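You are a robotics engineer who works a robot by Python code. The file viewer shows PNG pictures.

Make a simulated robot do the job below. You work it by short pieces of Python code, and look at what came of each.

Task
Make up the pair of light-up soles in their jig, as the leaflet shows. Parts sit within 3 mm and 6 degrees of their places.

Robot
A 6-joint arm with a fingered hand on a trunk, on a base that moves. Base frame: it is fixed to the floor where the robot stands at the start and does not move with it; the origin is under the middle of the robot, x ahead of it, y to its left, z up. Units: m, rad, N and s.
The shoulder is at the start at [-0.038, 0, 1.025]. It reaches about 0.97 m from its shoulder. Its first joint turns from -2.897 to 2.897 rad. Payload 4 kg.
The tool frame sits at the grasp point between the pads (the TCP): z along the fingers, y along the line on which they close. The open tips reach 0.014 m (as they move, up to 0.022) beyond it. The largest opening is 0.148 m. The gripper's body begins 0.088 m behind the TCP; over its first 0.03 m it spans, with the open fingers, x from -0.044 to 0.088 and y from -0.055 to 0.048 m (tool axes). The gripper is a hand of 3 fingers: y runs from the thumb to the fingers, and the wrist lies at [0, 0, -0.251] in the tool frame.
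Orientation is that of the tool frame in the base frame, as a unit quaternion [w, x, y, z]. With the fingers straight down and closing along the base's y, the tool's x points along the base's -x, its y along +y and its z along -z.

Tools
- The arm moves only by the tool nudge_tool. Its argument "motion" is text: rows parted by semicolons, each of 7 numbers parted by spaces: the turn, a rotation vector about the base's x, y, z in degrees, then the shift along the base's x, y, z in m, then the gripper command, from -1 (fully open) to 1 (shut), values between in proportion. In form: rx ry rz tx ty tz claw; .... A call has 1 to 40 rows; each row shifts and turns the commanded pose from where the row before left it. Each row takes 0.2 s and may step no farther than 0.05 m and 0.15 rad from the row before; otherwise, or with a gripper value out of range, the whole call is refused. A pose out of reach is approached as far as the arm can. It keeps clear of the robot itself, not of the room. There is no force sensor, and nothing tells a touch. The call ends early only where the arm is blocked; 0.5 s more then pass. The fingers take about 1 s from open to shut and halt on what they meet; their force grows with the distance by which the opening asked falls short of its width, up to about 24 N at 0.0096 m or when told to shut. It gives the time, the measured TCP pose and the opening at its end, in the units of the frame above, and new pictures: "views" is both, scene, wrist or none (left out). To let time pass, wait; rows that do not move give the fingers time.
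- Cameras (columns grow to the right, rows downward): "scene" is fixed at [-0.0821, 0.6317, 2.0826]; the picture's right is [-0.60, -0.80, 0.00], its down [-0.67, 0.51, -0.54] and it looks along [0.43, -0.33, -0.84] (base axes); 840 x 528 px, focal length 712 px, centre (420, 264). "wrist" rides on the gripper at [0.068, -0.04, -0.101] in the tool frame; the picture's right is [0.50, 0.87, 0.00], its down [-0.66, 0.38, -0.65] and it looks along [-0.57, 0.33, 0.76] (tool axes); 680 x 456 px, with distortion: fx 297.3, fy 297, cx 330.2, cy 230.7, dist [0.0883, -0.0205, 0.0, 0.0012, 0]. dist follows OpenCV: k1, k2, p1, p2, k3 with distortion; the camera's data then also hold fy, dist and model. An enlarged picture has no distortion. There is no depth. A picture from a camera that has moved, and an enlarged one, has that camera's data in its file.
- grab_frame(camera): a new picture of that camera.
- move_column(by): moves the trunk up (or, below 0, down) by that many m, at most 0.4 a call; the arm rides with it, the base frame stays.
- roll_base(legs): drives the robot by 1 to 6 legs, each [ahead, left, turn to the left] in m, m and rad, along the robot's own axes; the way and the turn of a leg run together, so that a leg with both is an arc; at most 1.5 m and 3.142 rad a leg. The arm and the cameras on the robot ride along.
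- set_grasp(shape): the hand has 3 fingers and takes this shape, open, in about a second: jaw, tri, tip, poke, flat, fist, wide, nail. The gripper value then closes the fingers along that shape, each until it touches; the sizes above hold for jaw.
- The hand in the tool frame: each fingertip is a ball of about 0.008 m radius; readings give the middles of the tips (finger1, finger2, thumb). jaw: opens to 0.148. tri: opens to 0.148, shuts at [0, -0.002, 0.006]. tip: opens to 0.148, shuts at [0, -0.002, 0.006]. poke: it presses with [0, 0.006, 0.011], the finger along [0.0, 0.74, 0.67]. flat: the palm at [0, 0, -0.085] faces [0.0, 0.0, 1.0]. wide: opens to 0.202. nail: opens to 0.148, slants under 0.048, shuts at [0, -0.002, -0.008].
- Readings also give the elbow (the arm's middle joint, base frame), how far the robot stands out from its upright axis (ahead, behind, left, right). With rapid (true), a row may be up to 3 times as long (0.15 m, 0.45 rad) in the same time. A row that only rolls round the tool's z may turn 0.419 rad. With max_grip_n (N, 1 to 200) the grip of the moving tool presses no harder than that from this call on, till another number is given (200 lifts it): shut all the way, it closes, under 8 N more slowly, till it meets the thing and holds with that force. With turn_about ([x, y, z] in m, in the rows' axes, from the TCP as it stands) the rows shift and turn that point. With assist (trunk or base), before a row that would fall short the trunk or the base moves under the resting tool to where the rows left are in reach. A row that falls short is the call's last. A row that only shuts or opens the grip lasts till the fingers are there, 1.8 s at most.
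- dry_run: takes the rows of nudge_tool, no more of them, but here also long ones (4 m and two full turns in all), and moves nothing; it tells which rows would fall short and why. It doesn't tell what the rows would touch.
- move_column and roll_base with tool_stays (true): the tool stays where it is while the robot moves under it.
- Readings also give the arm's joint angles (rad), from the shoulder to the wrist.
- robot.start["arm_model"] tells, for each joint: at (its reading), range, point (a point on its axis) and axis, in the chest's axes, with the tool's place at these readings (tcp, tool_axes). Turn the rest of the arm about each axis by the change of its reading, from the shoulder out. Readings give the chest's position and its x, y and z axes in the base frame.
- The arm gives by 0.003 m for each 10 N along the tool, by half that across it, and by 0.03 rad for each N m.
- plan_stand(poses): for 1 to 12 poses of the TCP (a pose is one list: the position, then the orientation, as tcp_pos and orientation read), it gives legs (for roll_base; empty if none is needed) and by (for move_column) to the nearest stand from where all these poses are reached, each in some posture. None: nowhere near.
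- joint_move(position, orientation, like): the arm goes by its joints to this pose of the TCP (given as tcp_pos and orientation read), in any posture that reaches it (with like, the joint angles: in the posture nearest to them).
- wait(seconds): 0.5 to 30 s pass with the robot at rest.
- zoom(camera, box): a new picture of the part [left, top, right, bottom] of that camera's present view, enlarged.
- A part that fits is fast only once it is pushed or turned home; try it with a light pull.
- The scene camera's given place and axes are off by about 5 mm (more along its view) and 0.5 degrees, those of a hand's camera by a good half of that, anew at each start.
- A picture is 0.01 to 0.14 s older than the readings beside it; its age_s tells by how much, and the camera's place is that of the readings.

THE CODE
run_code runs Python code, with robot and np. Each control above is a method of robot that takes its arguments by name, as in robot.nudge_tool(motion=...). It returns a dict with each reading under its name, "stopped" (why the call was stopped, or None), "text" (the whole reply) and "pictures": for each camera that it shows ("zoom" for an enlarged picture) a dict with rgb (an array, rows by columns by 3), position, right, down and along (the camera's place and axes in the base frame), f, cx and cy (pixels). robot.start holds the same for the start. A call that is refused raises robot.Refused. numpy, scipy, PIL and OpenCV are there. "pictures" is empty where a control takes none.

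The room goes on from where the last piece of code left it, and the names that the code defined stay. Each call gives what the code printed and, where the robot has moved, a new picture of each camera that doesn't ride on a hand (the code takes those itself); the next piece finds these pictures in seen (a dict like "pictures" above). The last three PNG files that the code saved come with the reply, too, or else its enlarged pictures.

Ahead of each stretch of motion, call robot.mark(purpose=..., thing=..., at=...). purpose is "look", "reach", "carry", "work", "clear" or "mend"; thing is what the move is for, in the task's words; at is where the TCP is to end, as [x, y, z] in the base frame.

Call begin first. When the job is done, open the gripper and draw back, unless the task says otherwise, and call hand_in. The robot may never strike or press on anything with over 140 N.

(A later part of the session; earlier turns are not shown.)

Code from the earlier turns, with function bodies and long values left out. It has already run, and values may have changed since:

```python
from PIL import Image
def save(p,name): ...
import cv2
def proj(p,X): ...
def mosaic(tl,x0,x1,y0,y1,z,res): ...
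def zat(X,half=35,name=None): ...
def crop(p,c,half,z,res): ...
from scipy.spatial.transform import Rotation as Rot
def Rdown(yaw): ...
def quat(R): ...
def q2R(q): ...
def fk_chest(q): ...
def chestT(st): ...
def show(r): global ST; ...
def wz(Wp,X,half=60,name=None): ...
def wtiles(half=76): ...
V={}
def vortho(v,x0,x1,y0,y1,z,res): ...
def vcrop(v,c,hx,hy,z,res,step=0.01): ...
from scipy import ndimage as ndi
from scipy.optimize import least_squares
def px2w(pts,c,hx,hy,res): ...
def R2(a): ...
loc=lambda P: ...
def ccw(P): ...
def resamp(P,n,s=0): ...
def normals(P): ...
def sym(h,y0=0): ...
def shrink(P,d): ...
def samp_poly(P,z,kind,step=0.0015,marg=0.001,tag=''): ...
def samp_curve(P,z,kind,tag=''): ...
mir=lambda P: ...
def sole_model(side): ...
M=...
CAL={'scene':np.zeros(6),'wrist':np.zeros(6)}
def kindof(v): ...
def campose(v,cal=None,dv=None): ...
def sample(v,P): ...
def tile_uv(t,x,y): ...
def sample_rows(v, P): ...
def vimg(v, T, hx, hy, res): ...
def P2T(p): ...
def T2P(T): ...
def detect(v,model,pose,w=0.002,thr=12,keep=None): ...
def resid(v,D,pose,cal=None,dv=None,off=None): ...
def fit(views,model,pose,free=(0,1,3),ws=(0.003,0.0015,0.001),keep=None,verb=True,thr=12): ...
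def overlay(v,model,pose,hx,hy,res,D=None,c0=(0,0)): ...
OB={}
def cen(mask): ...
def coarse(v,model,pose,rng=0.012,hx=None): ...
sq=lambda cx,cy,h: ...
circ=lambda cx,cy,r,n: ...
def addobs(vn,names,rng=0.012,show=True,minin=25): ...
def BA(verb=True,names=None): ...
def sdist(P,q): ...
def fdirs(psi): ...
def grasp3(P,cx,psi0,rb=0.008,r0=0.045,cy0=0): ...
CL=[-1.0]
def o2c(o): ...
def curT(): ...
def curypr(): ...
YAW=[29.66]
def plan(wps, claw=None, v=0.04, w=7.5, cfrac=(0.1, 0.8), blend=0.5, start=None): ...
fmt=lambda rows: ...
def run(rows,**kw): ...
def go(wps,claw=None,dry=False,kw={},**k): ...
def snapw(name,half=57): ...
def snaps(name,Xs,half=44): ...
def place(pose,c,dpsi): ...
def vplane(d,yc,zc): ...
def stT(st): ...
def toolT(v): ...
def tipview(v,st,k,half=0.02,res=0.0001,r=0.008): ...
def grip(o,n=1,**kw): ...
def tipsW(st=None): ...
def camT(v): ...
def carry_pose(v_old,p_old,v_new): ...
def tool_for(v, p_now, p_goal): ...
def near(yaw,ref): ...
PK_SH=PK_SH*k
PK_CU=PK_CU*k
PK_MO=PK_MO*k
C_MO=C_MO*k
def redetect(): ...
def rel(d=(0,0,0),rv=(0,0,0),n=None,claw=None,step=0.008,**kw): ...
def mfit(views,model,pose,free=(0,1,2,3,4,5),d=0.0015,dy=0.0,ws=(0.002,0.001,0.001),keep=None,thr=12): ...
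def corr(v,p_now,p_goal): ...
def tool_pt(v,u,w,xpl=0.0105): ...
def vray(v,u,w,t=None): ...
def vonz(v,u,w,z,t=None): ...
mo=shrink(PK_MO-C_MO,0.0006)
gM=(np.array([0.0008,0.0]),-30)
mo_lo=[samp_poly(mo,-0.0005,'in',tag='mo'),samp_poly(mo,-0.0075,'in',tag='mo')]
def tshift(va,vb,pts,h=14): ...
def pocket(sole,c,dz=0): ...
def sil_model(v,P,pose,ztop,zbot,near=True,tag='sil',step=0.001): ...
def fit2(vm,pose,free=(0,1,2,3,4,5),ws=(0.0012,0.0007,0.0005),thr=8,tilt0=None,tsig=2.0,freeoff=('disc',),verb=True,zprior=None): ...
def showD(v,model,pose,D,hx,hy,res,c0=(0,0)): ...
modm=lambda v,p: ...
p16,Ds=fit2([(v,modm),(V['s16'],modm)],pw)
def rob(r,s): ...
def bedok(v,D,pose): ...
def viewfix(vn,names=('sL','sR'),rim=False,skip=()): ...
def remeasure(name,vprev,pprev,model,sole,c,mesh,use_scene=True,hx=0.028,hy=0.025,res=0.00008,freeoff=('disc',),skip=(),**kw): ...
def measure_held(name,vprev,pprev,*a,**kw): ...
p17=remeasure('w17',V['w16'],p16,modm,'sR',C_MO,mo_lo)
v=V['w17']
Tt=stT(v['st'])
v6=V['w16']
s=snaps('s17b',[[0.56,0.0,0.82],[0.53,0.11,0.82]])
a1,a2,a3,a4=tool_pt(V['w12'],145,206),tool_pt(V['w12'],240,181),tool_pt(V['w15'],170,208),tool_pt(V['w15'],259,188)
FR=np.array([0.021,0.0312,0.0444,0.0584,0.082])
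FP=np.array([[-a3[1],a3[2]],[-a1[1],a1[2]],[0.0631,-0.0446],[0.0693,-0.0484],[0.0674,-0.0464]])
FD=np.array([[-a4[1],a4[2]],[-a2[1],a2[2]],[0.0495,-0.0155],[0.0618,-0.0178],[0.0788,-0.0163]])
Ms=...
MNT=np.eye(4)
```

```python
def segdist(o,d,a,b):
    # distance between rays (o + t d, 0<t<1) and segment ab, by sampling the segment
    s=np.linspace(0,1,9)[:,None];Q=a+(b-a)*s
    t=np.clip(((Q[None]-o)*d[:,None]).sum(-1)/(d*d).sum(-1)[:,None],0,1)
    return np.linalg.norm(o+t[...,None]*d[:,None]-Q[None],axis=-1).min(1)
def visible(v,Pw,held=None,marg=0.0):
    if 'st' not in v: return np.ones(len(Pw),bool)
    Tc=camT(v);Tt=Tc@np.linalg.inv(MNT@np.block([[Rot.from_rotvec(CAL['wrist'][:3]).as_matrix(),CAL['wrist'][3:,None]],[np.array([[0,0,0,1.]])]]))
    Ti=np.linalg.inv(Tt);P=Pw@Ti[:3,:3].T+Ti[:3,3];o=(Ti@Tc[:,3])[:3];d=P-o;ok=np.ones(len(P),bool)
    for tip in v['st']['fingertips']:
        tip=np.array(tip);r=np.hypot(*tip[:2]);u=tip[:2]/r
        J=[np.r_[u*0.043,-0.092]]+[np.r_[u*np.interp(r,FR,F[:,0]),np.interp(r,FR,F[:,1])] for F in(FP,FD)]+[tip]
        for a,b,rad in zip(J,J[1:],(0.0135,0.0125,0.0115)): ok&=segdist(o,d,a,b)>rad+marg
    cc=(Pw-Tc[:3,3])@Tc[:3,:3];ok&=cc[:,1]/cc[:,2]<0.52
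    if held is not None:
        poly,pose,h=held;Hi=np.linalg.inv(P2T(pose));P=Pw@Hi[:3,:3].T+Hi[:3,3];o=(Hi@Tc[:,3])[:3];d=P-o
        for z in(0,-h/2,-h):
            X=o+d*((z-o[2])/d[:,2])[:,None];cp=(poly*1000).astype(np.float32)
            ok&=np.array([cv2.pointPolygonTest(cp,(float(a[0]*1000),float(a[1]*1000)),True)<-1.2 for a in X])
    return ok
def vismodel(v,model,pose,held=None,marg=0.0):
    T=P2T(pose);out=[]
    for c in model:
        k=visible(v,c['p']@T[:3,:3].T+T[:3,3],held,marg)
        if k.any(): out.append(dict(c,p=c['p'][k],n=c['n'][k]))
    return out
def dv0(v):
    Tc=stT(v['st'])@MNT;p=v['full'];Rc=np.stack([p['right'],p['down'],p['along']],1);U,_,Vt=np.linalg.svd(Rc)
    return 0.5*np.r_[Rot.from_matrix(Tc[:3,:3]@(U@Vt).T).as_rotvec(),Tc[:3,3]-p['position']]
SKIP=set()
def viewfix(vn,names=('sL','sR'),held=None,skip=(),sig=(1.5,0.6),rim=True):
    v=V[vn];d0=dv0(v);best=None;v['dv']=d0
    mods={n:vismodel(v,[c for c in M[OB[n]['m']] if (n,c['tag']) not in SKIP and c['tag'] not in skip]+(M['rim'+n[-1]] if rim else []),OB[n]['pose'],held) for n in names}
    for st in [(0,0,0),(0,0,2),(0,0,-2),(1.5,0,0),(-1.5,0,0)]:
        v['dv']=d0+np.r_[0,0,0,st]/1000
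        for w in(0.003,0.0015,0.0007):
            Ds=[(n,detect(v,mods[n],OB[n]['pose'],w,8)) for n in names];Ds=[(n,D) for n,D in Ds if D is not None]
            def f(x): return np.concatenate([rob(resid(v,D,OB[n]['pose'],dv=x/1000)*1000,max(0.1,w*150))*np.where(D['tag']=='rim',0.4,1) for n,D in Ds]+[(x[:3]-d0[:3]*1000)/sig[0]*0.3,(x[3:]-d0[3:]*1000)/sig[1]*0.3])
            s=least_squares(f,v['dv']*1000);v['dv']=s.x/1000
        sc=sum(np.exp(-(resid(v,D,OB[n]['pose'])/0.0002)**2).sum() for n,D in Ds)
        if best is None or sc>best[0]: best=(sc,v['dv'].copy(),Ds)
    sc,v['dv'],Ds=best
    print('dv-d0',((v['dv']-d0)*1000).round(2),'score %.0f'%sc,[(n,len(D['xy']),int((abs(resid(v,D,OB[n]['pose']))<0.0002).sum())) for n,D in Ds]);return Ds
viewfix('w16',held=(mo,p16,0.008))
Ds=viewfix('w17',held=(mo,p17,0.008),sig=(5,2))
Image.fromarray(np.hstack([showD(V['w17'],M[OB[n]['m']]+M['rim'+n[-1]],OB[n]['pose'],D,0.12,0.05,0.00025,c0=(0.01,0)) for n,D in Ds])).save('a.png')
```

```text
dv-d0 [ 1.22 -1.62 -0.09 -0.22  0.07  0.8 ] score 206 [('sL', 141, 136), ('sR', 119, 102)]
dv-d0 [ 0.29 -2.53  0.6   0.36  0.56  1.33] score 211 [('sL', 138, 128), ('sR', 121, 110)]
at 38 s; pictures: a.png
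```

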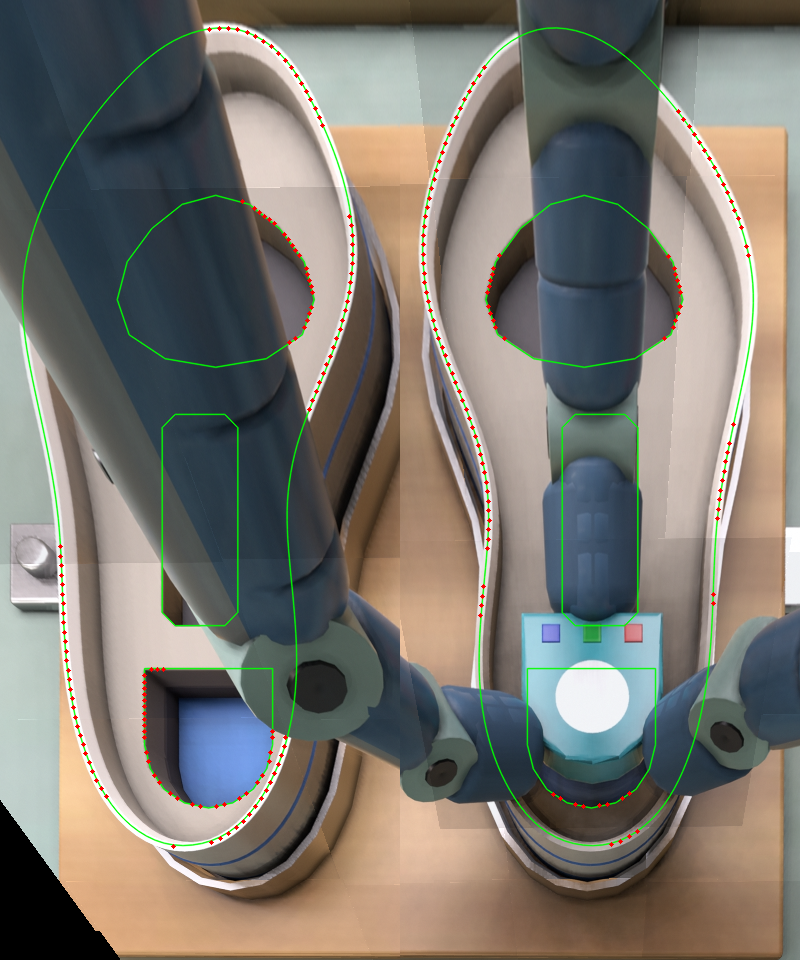

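```python
def remeasure(name,pp_fun,model,sole,c,mesh,heldpoly,use_scene=True,hx=0.028,hy=0.025,res=0.00008,freeoff=('disc',),skip=(),sceneonly=False,**kw):
    v=V[name];s=V['s'+name[1:]];v['dv']=dv0(v)
    Dv=viewfix(name,held=(heldpoly[0],pp_fun(v),heldpoly[1]),skip=skip);pp=pp_fun(v);print('carried',pp)
    vm=lambda v_,p:vismodel(v_,model(v_,p),p,marg=-0.001)
    pw,Ds=fit2([(v,vm)],pp,freeoff=freeoff,**kw)
    g=pocket(sole,c);e=np.linalg.inv(P2T(g))@P2T(pw);print('wrist only: mm',(e[:3,3]*1000).round(2),'deg',T2P(e)[3:].round(2))
    if use_scene: pw,Ds=fit2([(v,vm),(s,model)],pw,freeoff=freeoff,tilt0=pp[4:],**kw)
    e=np.linalg.inv(P2T(g))@P2T(pw);print('in pocket frame mm',(e[:3,3]*1000).round(2),'deg',T2P(e)[3:].round(2))
    ims=[showD(v_,mesh,pw,D,hx,hy,res) for v_,D in Ds];H=ims[0].shape[0]
    ims+=[showD(v,M[OB[n]['m']],OB[n]['pose'],D,0.115,0.045,0.23/H,c0=(0.01,0))[:H] for n,D in Dv if n==sole]
    Image.fromarray(np.hstack(ims)).save('a.png');save(s['tiles'][0],'b.png')
    return pw
def measure_held(name,pp_fun,*a,**kw):
    v=snapw(name);v['dv']=dv0(v);pp=pp_fun(v);v['tiles'].insert(0,wz(v['full'],pp[:3],56))
    snaps('s'+name[1:],[pp[:3]],40);save(v['full'],'w.png')
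    return remeasure(name,pp_fun,*a,**kw)
def inhand(v,p):
    Tin=np.linalg.inv(camT(v))@P2T(p);return lambda v2:T2P(camT(v2)@Tin)
V['w15']['dv']=dv0(V['w15'])
pw,_=fit2([(V['w17'],modm)],[0.5015,-0.009,0.8418,13.5,0,0],ws=(0.002,0.001,0.0005))
IH=inhand(V['w17'],pw)
p16=remeasure('w16',IH,modm,'sR',C_MO,mo_lo,(mo,0.008))
p17=remeasure('w17',IH,modm,'sR',C_MO,mo_lo,(mo,0.008))
```

```text
[ 0.5015 -0.0088  0.8417 13.5718  0.3373 -0.0194] [0.1418] [(152, 119)]
dv-d0 [ 1.21 -1.62 -0.08 -0.22  0.07  0.8 ] score 207 [('sL', 141, 136), ('sR', 120, 103)]
carried [ 0.4992 -0.0079  0.8481 14.458  -0.2548 -0.2176]
[ 0.4991 -0.008   0.8484 14.3053 -0.1878 -0.3236] [0.1293] [(118, 93)]
wrist only: mm [-1.92  1.14 23.2 ] deg [ 0.91 -0.19 -0.32]
[ 0.4997 -0.0078  0.8475 14.2024 -0.9558 -0.1754] [0.1497] [(116, 88), (106, 66)]
in pocket frame mm [-1.32  1.16 22.38] deg [ 0.8  -0.96 -0.18]
dv-d0 [ 0.66 -2.29  0.68  0.41  0.5   1.31] score 207 [('sL', 139, 128), ('sR', 122, 108)]
carried [ 0.5016 -0.0088  0.8417 13.5762  0.3458  0.0048]
[ 0.5016 -0.0088  0.8416 13.598   0.2654  0.0348] [0.1426] [(117, 93)]
wrist only: mm [ 0.37 -0.22 16.5 ] deg [0.2  0.27 0.03]
[ 0.5018 -0.0088  0.8414 13.6446  0.0573  0.2166] [0.148] [(117, 96), (103, 62)]
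in pocket frame mm [ 0.53 -0.23 16.28] deg [0.25 0.06 0.22]
at 38 s; pictures: a.png, b.png
```

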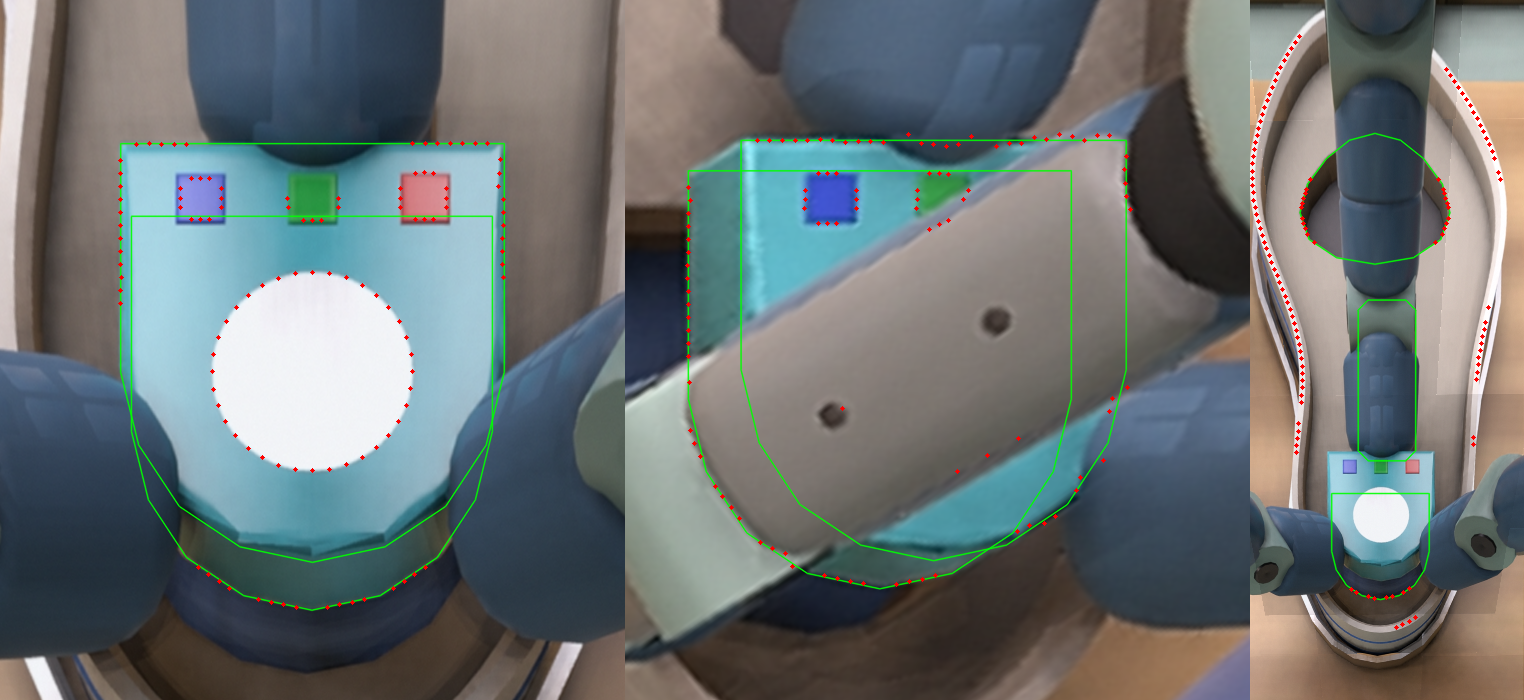

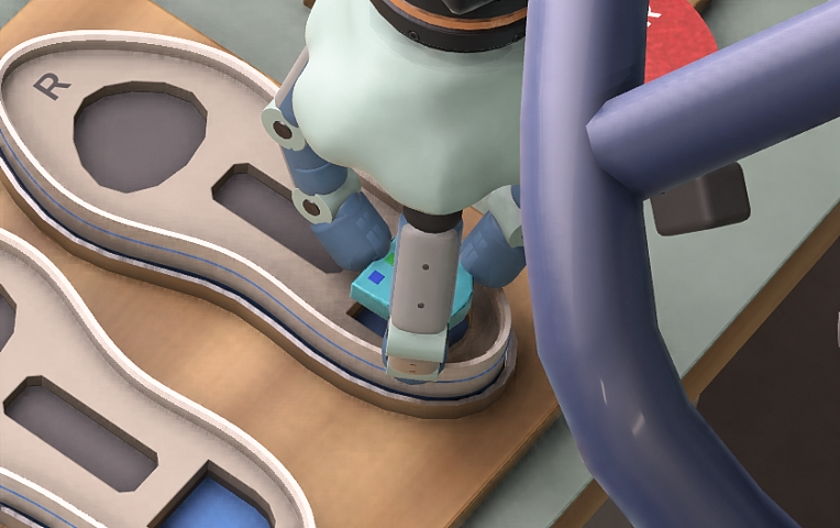

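```python
g=pocket('sR',C_MO,0.016)
d,rv=corr(V['w17'],np.r_[p17[:4],0,0],g);print(d,rv)
rel(d,rv)
p18=measure_held('w18',IH,modm,'sR',C_MO,mo_lo,(mo,0.008))
```

```text
[-0.0006  0.0001 -0.0003] [ 0.      0.     -0.2456]
t 38.4 stop None tcp [0.5009, -0.0097, 0.8466] q [-0.006, 0.141, 0.99, -0.004] open 0.0315
 ypr [-16.21   0.62  -0.55] tips [[0.0184, 0.011, 0.0055], [-0.0188, 0.0115, 0.005], [0.0003, -0.0203, 0.0048]] j [0.511, 0.033, 0.0, 2.45, 0.178, 0.513, -1.435]
dv-d0 [ 0.73 -2.26  0.83  0.07  0.49  1.18] score 207 [('sL', 144, 130), ('sR', 123, 107)]
carried [ 0.501  -0.0096  0.8417 13.5949  0.332   0.0269]
[ 0.5011 -0.0095  0.8417 13.5602  0.2725 -0.0123] [0.1415] [(115, 84)]
wrist only: mm [-0.34 -0.83 16.52] deg [ 0.16  0.27 -0.01]
[ 0.5015 -0.0094  0.8411 13.5791 -0.1381  0.0095] [0.1614] [(115, 79), (103, 67)]
in pocket frame mm [ 0.07 -0.82 15.97] deg [ 0.18 -0.14  0.01]
at 38 s; pictures: scene, w.png, a.png, b.png
```

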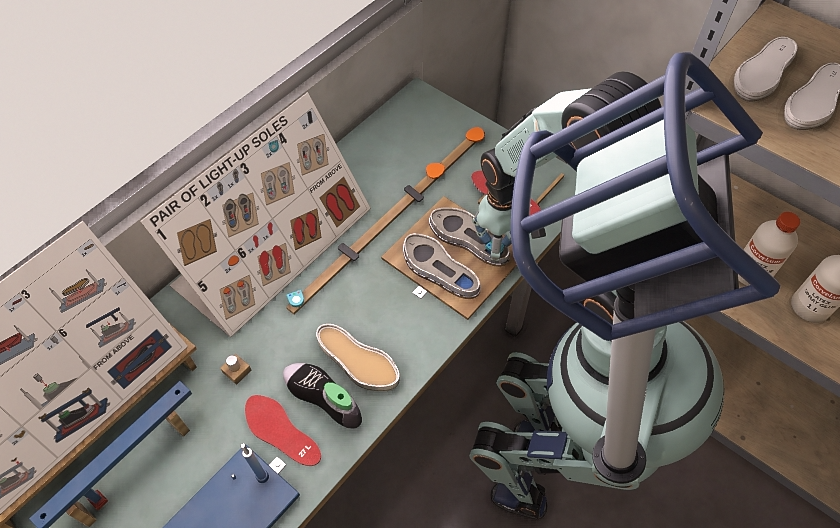

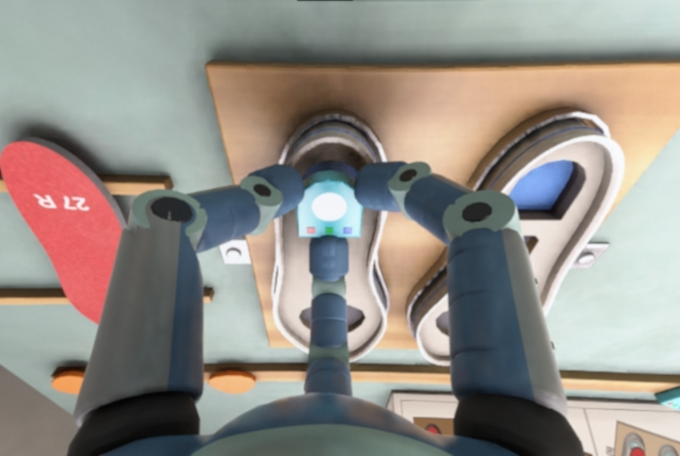

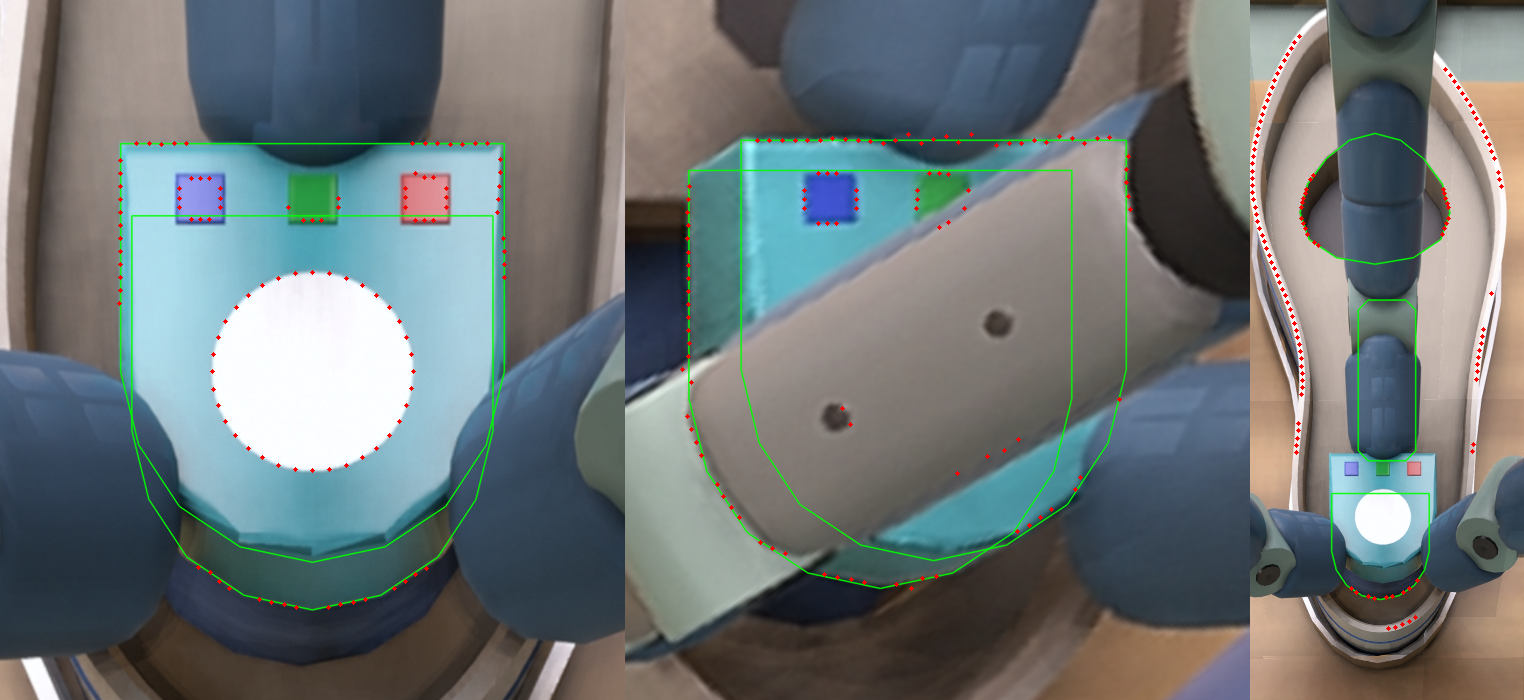

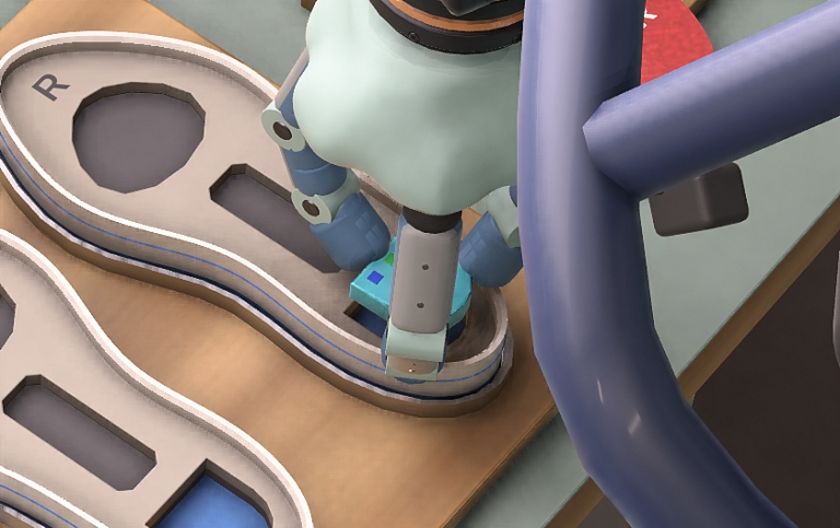

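```python
def trim(d,rv=(0,0,0),settle=2):
    c=CL[0];return run([np.r_[rv,d,c]]+[np.r_[np.zeros(6),c]]*settle)
e_=R2(np.radians(13.4))@[0.0,0.0007]
trim([e_[0],e_[1],0])
p19=measure_held('w19',IH,modm,'sR',C_MO,mo_lo,(mo,0.008))
import os
for f_ in('a.png','b.png','w.png'): os.remove(f_)
```

```text
t 39.1 stop None tcp [0.4999, -0.0079, 0.8468] q [-0.006, 0.141, 0.99, -0.005] open 0.0315
 ypr [-16.22   0.6   -0.66] tips [[0.0184, 0.011, 0.0055], [-0.0188, 0.0115, 0.005], [0.0003, -0.0203, 0.0048]] j [0.506, 0.033, 0.0, 2.45, 0.171, 0.511, -1.424]
dv-d0 [ 0.62 -2.72  0.56  0.3  -0.09  1.13] score 188 [('sL', 141, 128), ('sR', 103, 88)]
carried [ 0.5008 -0.0088  0.8415 13.6266  0.3558 -0.124 ]
[ 0.5007 -0.0088  0.8416 13.5257  0.3366 -0.0819] [0.1373] [(114, 90)]
wrist only: mm [-0.51 -0.03 16.49] deg [ 0.13  0.34 -0.08]
[ 0.5011 -0.0087  0.8411 13.8803 -0.0169  0.2632] [0.1593] [(116, 89), (102, 66)]
in pocket frame mm [-0.16 -0.02 15.97] deg [ 0.48 -0.02  0.26]
at 39 s; pictures: scene, 635_zoom.png, 636_zoom.png, 638_zoom.png
```

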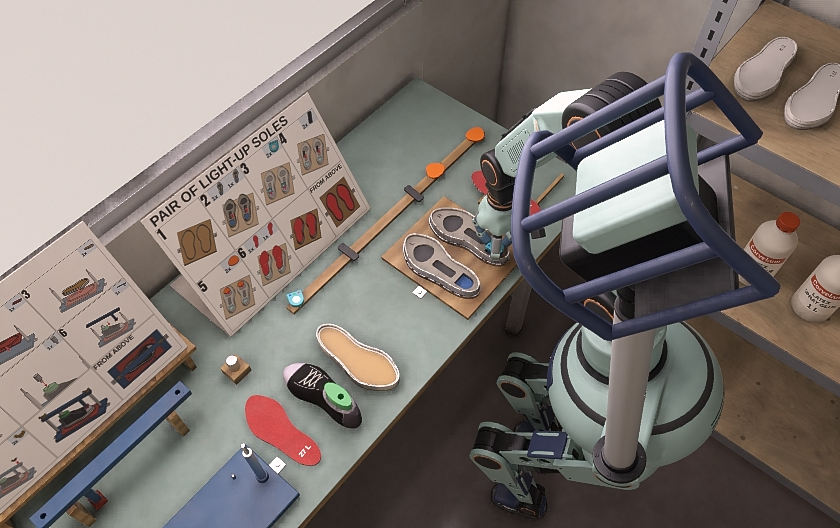

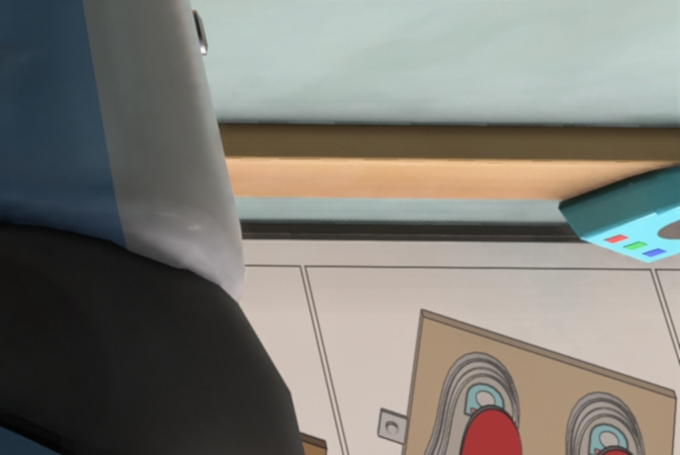

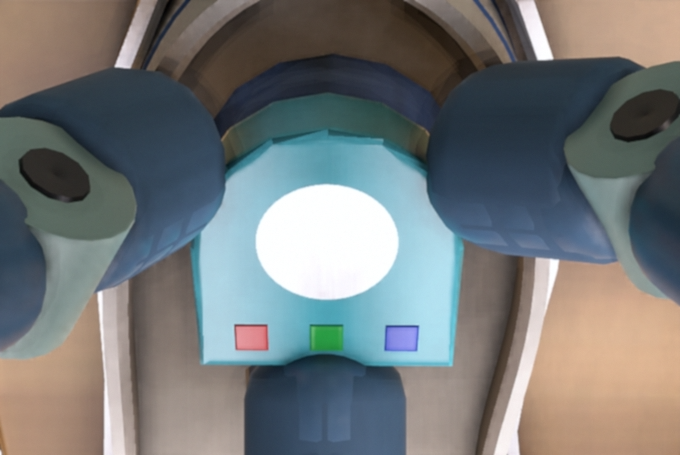

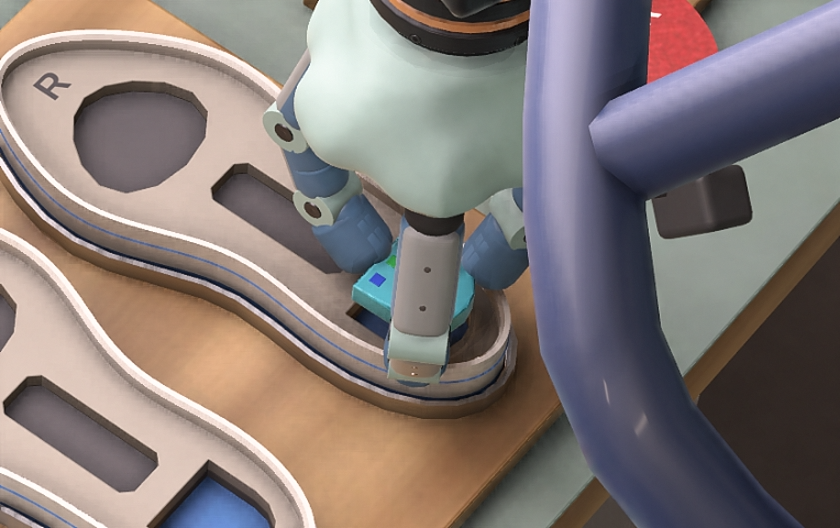

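```python
grip(0.038)
v=snapw('w20');v['dv']=dv0(v);s=snaps('s20',[g[:3]],40)
viewfix('w20',held=(mo,pocket('sR',C_MO),0.001))
Image.fromarray(np.hstack([overlay(v_,mo_lo[:1]+M['mod'],pocket('sR',C_MO),0.035,0.035,0.00012) for v_ in(v,s)])).save('a.png')
```

```text
t 40.2 stop None tcp [0.5021, -0.0078, 0.8458] q [-0.006, 0.141, 0.99, -0.004] open 0.0365
 ypr [-16.21   0.62  -0.55] tips [[0.0208, 0.0118, 0.0059], [-0.0211, 0.013, 0.0051], [0.0001, -0.0231, 0.0053]] j [0.506, 0.033, 0.0, 2.45, 0.175, 0.51, -1.426]
dv-d0 [ 0.23 -2.13  1.   -0.53  0.12  1.54] score 214 [('sL', 145, 135), ('sR', 124, 114)]
at 40 s; pictures: scene, a.png
```

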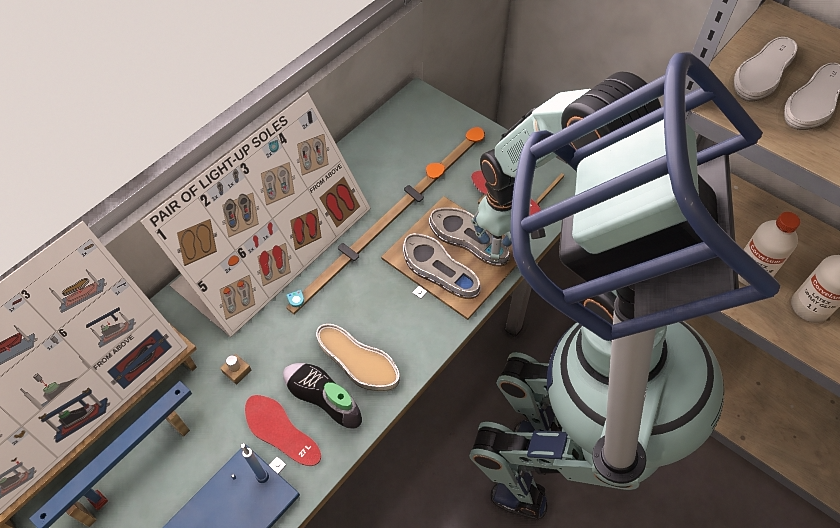

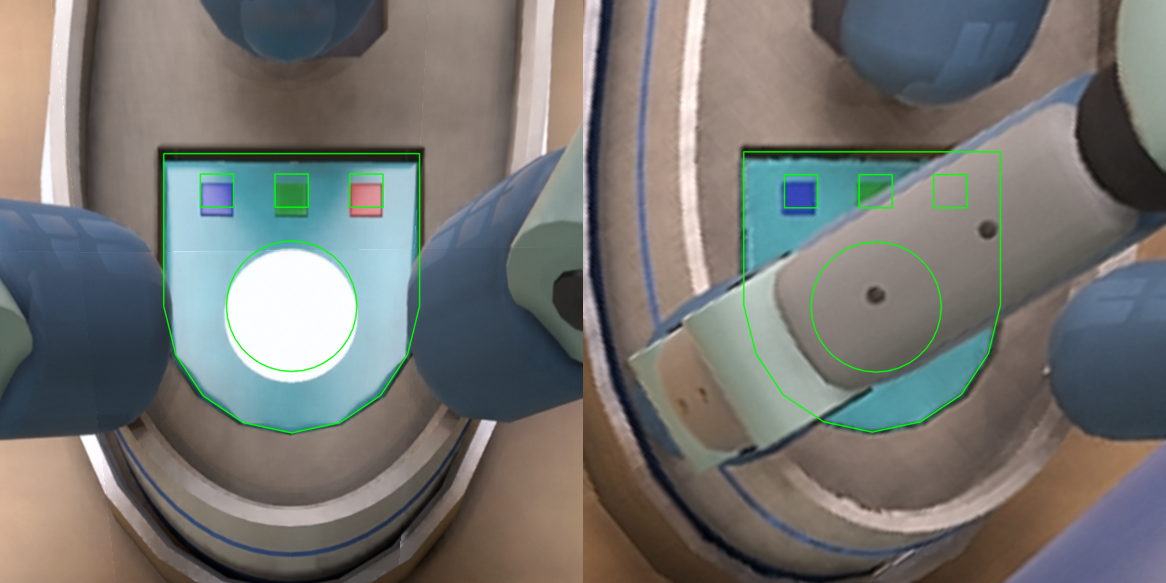

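```python
g=pocket('sR',C_MO,-0.0005)
pm,Ds=fit2([(v,M['mod']),(s,M['mod'][2:3])],g-[0.0005,0,0,0,0,0],tsig=3)
e=np.linalg.inv(P2T(pocket('sR',C_MO)))@P2T(pm);print((e[:3,3]*1000).round(2),T2P(e)[3:].round(2))
# pocket depths from the close view of the right sole
v2=V['w2'];p2,_=fit([v2],M['soleR'],OB['soleR']['pose'],free=(0,1,2,3,4,5),ws=(0.001,0.001))
im=vimg(v2,P2T(p2),0.09,0.03,0.0001).astype(float);o2=(np.linalg.inv(P2T(p2))@camT(v2)[:,3])[:3];print(o2)
for nm,xe,yy in(('mo',PK_MO[:,0].max(),0.002),('sh',PK_SH[:,0].max(),0.0),('cu',PK_CU[:,0].max(),0.004)):
    col=im[:,int((0.03-yy)/1e-4)-3:int((0.03-yy)/1e-4)+3].mean(1);gr=np.linalg.norm(ndi.gaussian_filter1d(col,2,axis=0,order=1),axis=1)
    i0=int((0.09-xe)/1e-4);pk=[i for i in range(i0+8,i0+100) if gr[i]>gr[i-1] and gr[i]>=gr[i+1] and gr[i]>0.6]
    print(nm,[(round(o2[2]*((xe-o2[0])/((0.09-(i+.5)*1e-4)-o2[0])-1)*1000,2),round(gr[i],1)) for i in pk])
save(v['full'],'w.png')
```

```text
[ 0.5004 -0.0088  0.8246 13.0897 -0.3141  0.1357] [0.174] [(72, 47), (12, 12)]
[-0.76  0.06 -0.59] [-0.31 -0.31  0.14]
[  0.8971  -0.0562   0.8141 -66.8409  -0.0378  -0.0906] [(202, 202, 0.04)]
[-0.1057 -0.0372  0.1555]
mo [(np.float64(5.65), np.float64(6.9)), (np.float64(9.9), np.float64(8.4)), (np.float64(14.1), np.float64(1.5)), (np.float64(17.68), np.float64(2.0))]
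sh [(np.float64(3.19), np.float64(0.6)), (np.float64(4.05), np.float64(0.6)), (np.float64(5.3), np.float64(5.6)), (np.float64(6.06), np.float64(2.2)), (np.float64(6.95), np.float64(1.6)), (np.float64(8.5), np.float64(0.9))]
cu [(np.float64(2.8), np.float64(0.6)), (np.float64(5.78), np.float64(4.9)), (np.float64(6.41), np.float64(2.9)), (np.float64(7.41), np.float64(1.2))]
at 40 s; pictures: w.png
```

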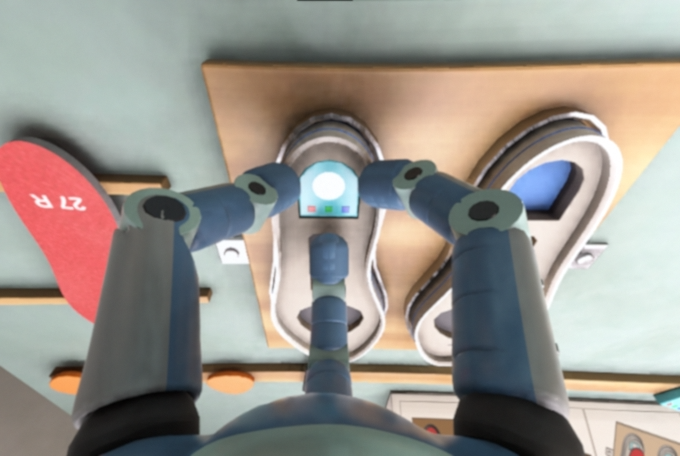

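```python
robot.mark(purpose='work',thing='light module',at=[0.501,-0.009,0.837])
c1=o2c(0.002)
run([np.r_[0,0,0,0,0,0,o2c(0.02)],np.r_[0,0,0,0,0,-0.002,c1],np.r_[0,0,0,0,0,-0.003,c1],np.r_[0,0,0,0,0,-0.003,c1],np.r_[0,0,0,0,0,-0.002,c1],np.r_[0,0,0,0,0,-0.001,c1],np.r_[0,0,0,0,0,0,c1]])
v=snapw('w21');v['dv']=dv0(v);save(v['full'],'w.png');viewfix('w21',skip=('pkmo',))
Image.fromarray(np.hstack([overlay(v_,mo_lo[:1]+M['mod'],pm,0.035,0.035,0.00012) for v_ in(v,)])).save('a.png')
```

```text
t 42.1 stop None tcp [0.5009, -0.0112, 0.8456] q [-0.005, 0.139, 0.99, -0.014] open 0.0181
 ypr [-15.99   0.34  -1.67] tips [[0.0069, 0.0025, 0.006], [-0.0058, 0.003, 0.0062], [-0.0003, -0.0198, 0.0024]] j [0.497, 0.042, 0.0, 2.452, 0.136, 0.501, -1.384]
dv-d0 [-0.12  0.06 -1.66 -0.14 -1.17  0.63] score 81 [('sL', 58, 28), ('sR', 102, 57)]
at 48 s; pictures: scene, w.png, a.png
```

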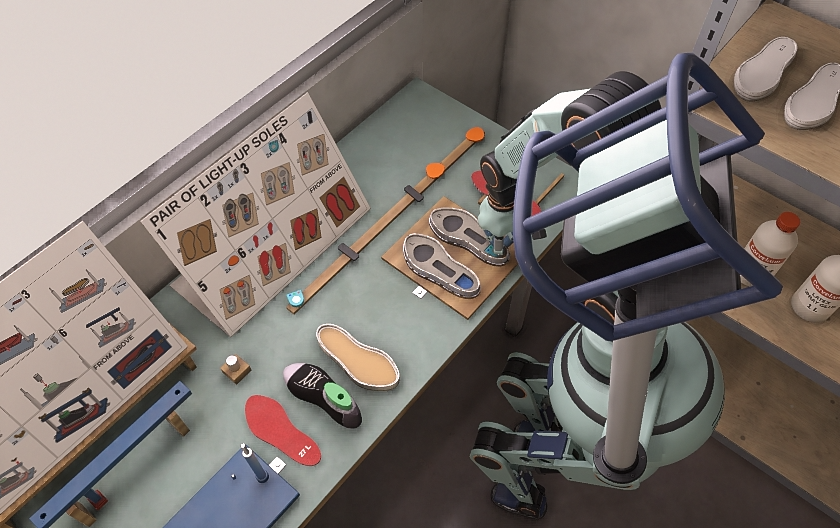

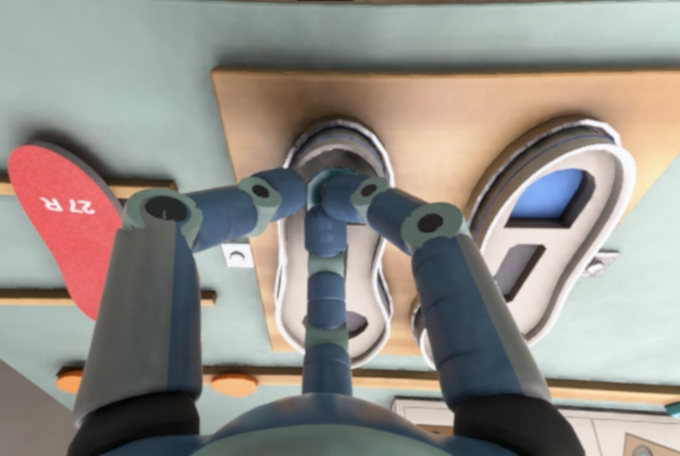

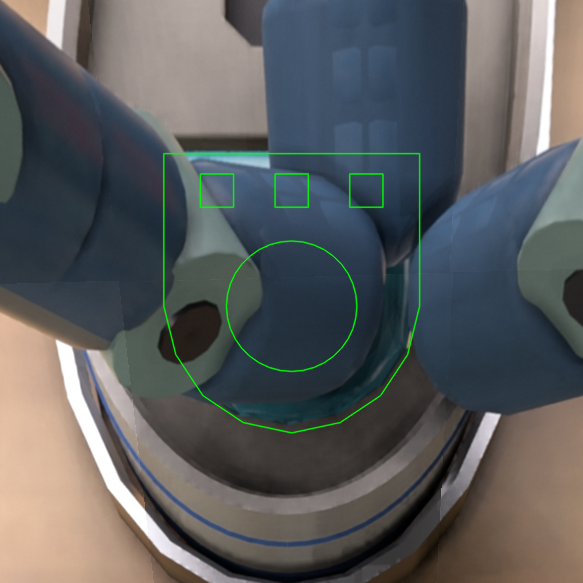

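```python
robot.mark(purpose='mend',thing='light module',at=[0.501,-0.009,0.853])
run([np.r_[0,0,0,0,0,0.008,c1],np.r_[0,0,0,0,0,0.007,c1],np.r_[0,0,0,0,0,0.003,c1],np.r_[0,0,0,0,0,0,c1]])
s=snaps('s22',[[0.56,0.0,0.82],[0.53,0.11,0.82],g[:3]]);save(s['tiles'][2],'b.png')
for n in('sL','sR'): print(fit([s],M[OB[n]['m']],OB[n]['pose'],ws=(0.002,0.001))[0]-OB[n]['pose'])
v=snapw('w22');v['dv']=dv0(v);save(v['full'],'w.png')
```

```text
t 49.2 stop None tcp [0.5012, -0.0098, 0.8539] q [-0.006, 0.14, 0.99, -0.003] open 0.0
 ypr [-16.1    0.63  -0.44] tips [[0.006, 0.0016, 0.007], [-0.0066, 0.0016, 0.0073], [-0.0006, -0.0118, 0.0066]] j [0.513, 0.012, 0.0, 2.449, 0.171, 0.534, -1.428]
[ 0.5301  0.1073  0.8252 13.4105  0.      0.    ] [(202, 202, 0.07)]
[ 0.      0.      0.     -0.0001  0.      0.    ]
[ 0.5551  0.0027  0.8252 13.0844  0.      0.    ] [(184, 180, 0.08)]
[ 0.0002  0.0007  0.     -0.3146  0.      0.    ]
at 49 s; pictures: scene, b.png, w.png
```

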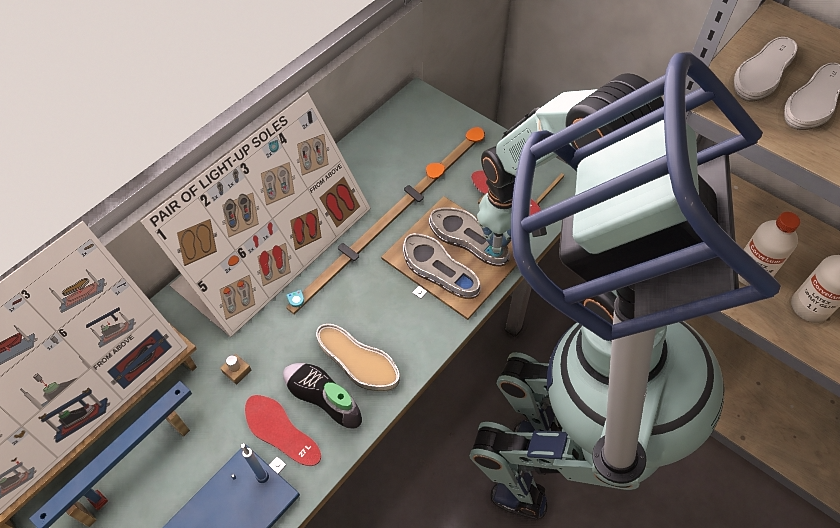

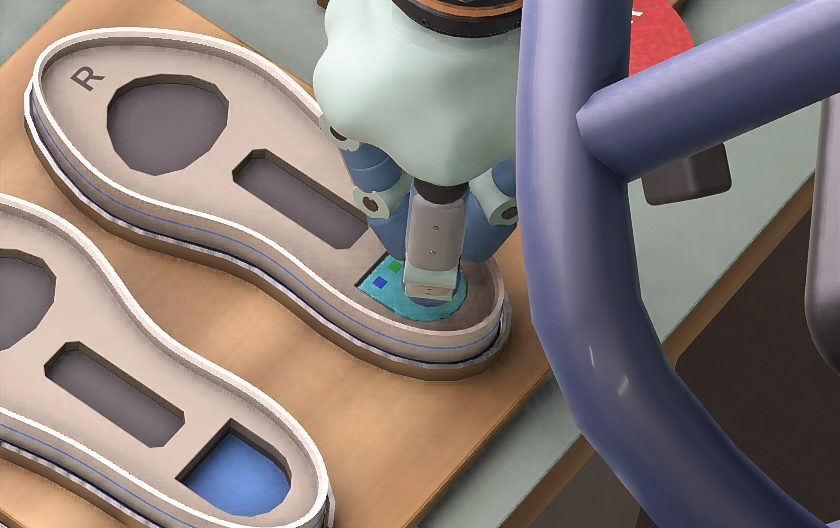

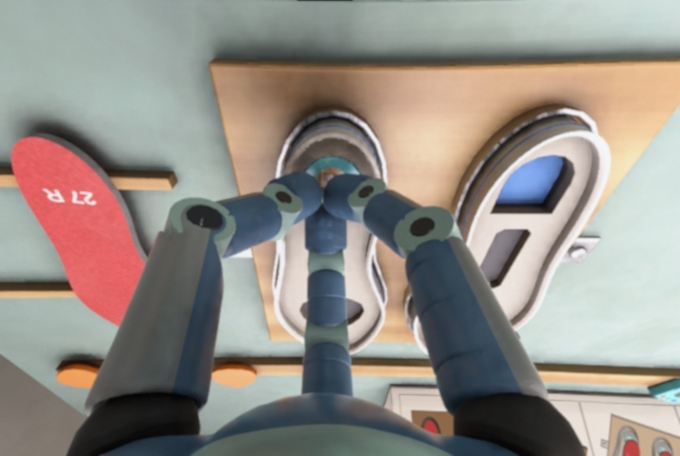

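```python
OB['sR']['pose']=fit([s],M['soleR'],OB['sR']['pose'],ws=(0.002,0.001))[0]
g=pocket('sR',C_MO,-0.0006)
pb,_=fit2([(s,M['mod'][1:3])],g-[0.0005,0,0,0,0,0],free=(0,1),freeoff=())
robot.mark(purpose='work',thing='light module',at=[0.502,-0.006,0.838])
run([np.r_[0,0,0,0.001,0.004,-0.006,c1],np.r_[0,0,0,0,0,-0.006,c1],np.r_[0,0,0,0,0,-0.004,c1],np.r_[0,0,0,0,0,-0.002,c1],np.r_[0,0,0,0,0,0,c1]])
s=snaps('s23',[g[:3]]);save(s['tiles'][0],'b.png')
x,y,psi=place(OB['modL']['pose'],*gM);print(x,y,psi)
robot.mark(purpose='reach',thing='light module',at=[x,y,0.826])
t=ST['tcp_pos']
go([(t[0],t[1],0.895,YAW[0]),(x-0.01,y-0.005,0.895,psi),(x,y,0.85,psi)],claw=o2c(0.046),cfrac=(0.2,0.7),v=0.04)
v=snapw('w24');v['dv']=dv0(v);save(v['full'],'w.png')
v['tiles'].insert(0,wz(v['full'],OB['modL']['pose'][:3],50))
pL,Ds=fit2([(v,modm)],coarse(v,M['mod'],OB['modL']['pose'],0.004),free=(0,1,3));print(pL-OB['modL']['pose'])
Image.fromarray(showD(v,mo_lo,pL,Ds[0][1],0.05,0.05,0.00015)).save('a.png')
```

```text
[ 0.5551  0.0027  0.8252 13.0844  0.      0.    ] [(184, 180, 0.08)]
[ 0.5007 -0.0082  0.8246 13.0844  0.      0.    ] [] [(24, 24)]
t 50.3 stop None tcp [0.502, -0.0044, 0.8408] q [-0.005, 0.139, 0.99, -0.003] open 0.0
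 ypr [-15.99   0.52  -0.42] tips [[0.0066, 0.002, 0.0063], [-0.0049, 0.0015, 0.006], [-0.0001, -0.0081, 0.0067]] j [0.494, 0.052, 0.0, 2.45, 0.182, 0.49, -1.424]
0.6605319037985413 0.3898522158478727 -44.83109724396448
t 53.8 stop None tcp [0.6611, 0.3888, 0.8467] q [-0.002, 0.384, 0.923, -0.003] open 0.0476
 ypr [-45.18   0.08  -0.41] tips [[0.0258, 0.0162, 0.0051], [-0.0262, 0.0163, 0.0052], [-0.0003, -0.0307, 0.0062]] j [-0.213, 0.66, 0.0, 1.278, -0.047, 1.025, -0.033]
 err mm [ 0.6 -1.1 -3.3] deg [-0.35  0.08 -0.41]
[  0.6599   0.3913   0.8177 -14.5645   0.       0.    ] [0.2122] [(165, 152)]
[0.0002 0.0013 0.     0.2666 0.     0.    ]
at 54 s; pictures: scene, b.png, w.png, a.png
```

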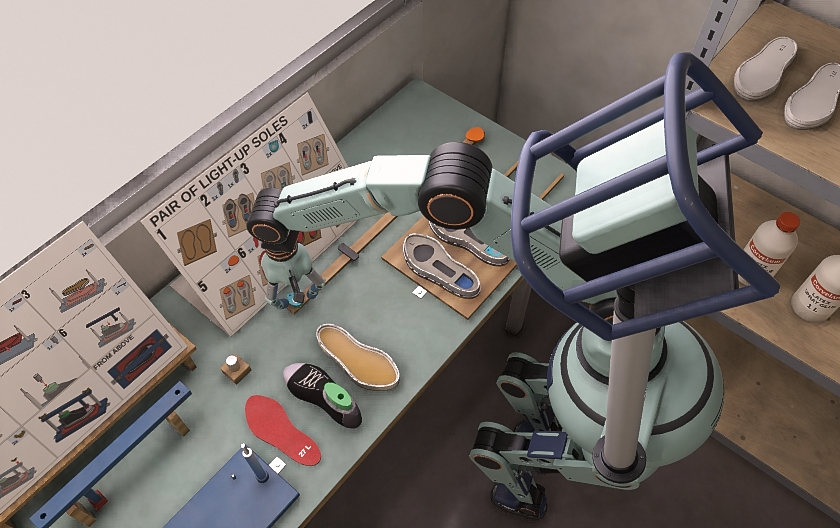

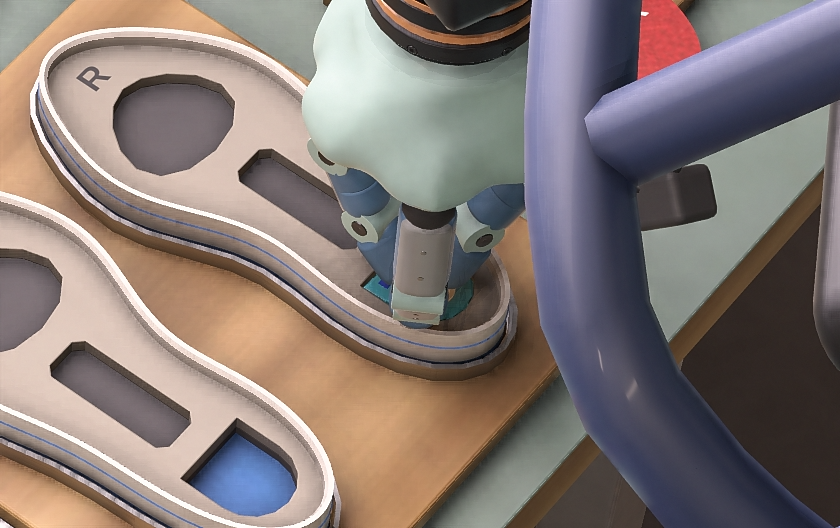

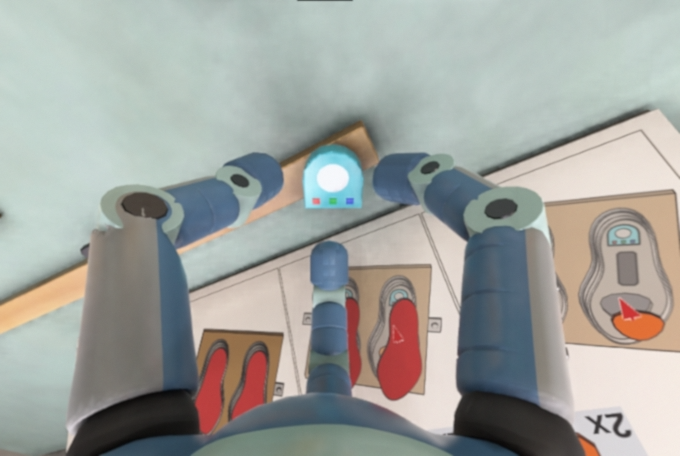

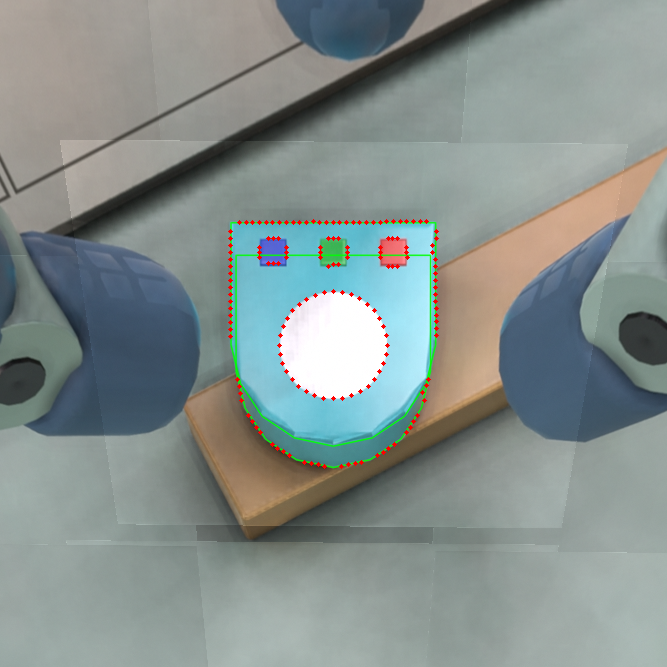

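```python
s=snaps('s24',[g[:3],[0.53,0.11,0.82]])
OB['sR']['pose']=fit([s],M['soleR'],OB['sR']['pose'],ws=(0.002,0.001))[0];g=pocket('sR',C_MO,-0.0006)
pa,_=fit2([(s,M['mod'][1:3])],g-[0.0005,0,0,0,0,0],free=(0,1),freeoff=());print('shift',(pa-pb)[:2]*1000)
SKIP.add(('sR','pkmo'))
robot.mark(purpose='reach',thing='light module',at=[x,y,0.826])
def tcp_avg(v): return (np.array(v['st']['tcp_pos'])-dv0(v)[3:])
x,y,psi=place(pL,*gM);t=tcp_avg(v)
go([(x,y,0.8258,psi)],v=0.01,start=np.r_[t,YAW[0],0,0])
grip(0.0275,max_grip_n=8)
v=snapw('w25');v['dv']=dv0(v);save(v['full'],'w.png');v['tiles'].insert(0,wz(v['full'],pL[:3],56))
p25,Ds=fit2([(v,lambda v_,p:vismodel(v_,modm(v_,p),p,marg=-0.001))],coarse(v,M['mod'],pL,0.004),ws=(0.0015,0.001,0.0005));print(p25-pL)
Image.fromarray(showD(v,mo_lo,p25,Ds[0][1],0.04,0.04,0.00012)).save('a.png')
```

```text
[ 0.555   0.0027  0.8252 13.154   0.      0.    ] [(102, 93, 0.05)]
[ 0.5006 -0.0082  0.8246 13.154   0.      0.    ] [] [(21, 21)]
shift [-0.0838  0.0664]
t 55.1 stop None tcp [0.6596, 0.3913, 0.824] q [-0.001, 0.379, 0.925, -0.002] open 0.0476
 ypr [-44.56   0.02  -0.26] tips [[0.0258, 0.0162, 0.0051], [-0.0262, 0.0163, 0.0052], [-0.0003, -0.0307, 0.0062]] j [-0.215, 0.689, 0.0, 1.288, -0.049, 0.984, -0.037]
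 err mm [-1.1  0.2 -1.8] deg [ 0.    0.02 -0.26]
t 56.4 stop None tcp [0.6611, 0.3913, 0.8238] q [-0.001, 0.379, 0.925, -0.002] open 0.0321
 ypr [-44.56   0.02  -0.26] tips [[0.0224, 0.0122, 0.0061], [-0.0192, 0.011, 0.0047], [-0.0002, -0.0192, 0.0052]] j [-0.215, 0.689, 0.0, 1.286, -0.047, 0.984, -0.037]
[  0.6594   0.3951   0.8178 -16.7489  -2.3178  -1.4052] [0.1488] [(125, 114)]
[-0.0005  0.0037  0.0001 -2.1844 -2.3178 -1.4052]
at 56 s; pictures: scene, w.png, a.png
```

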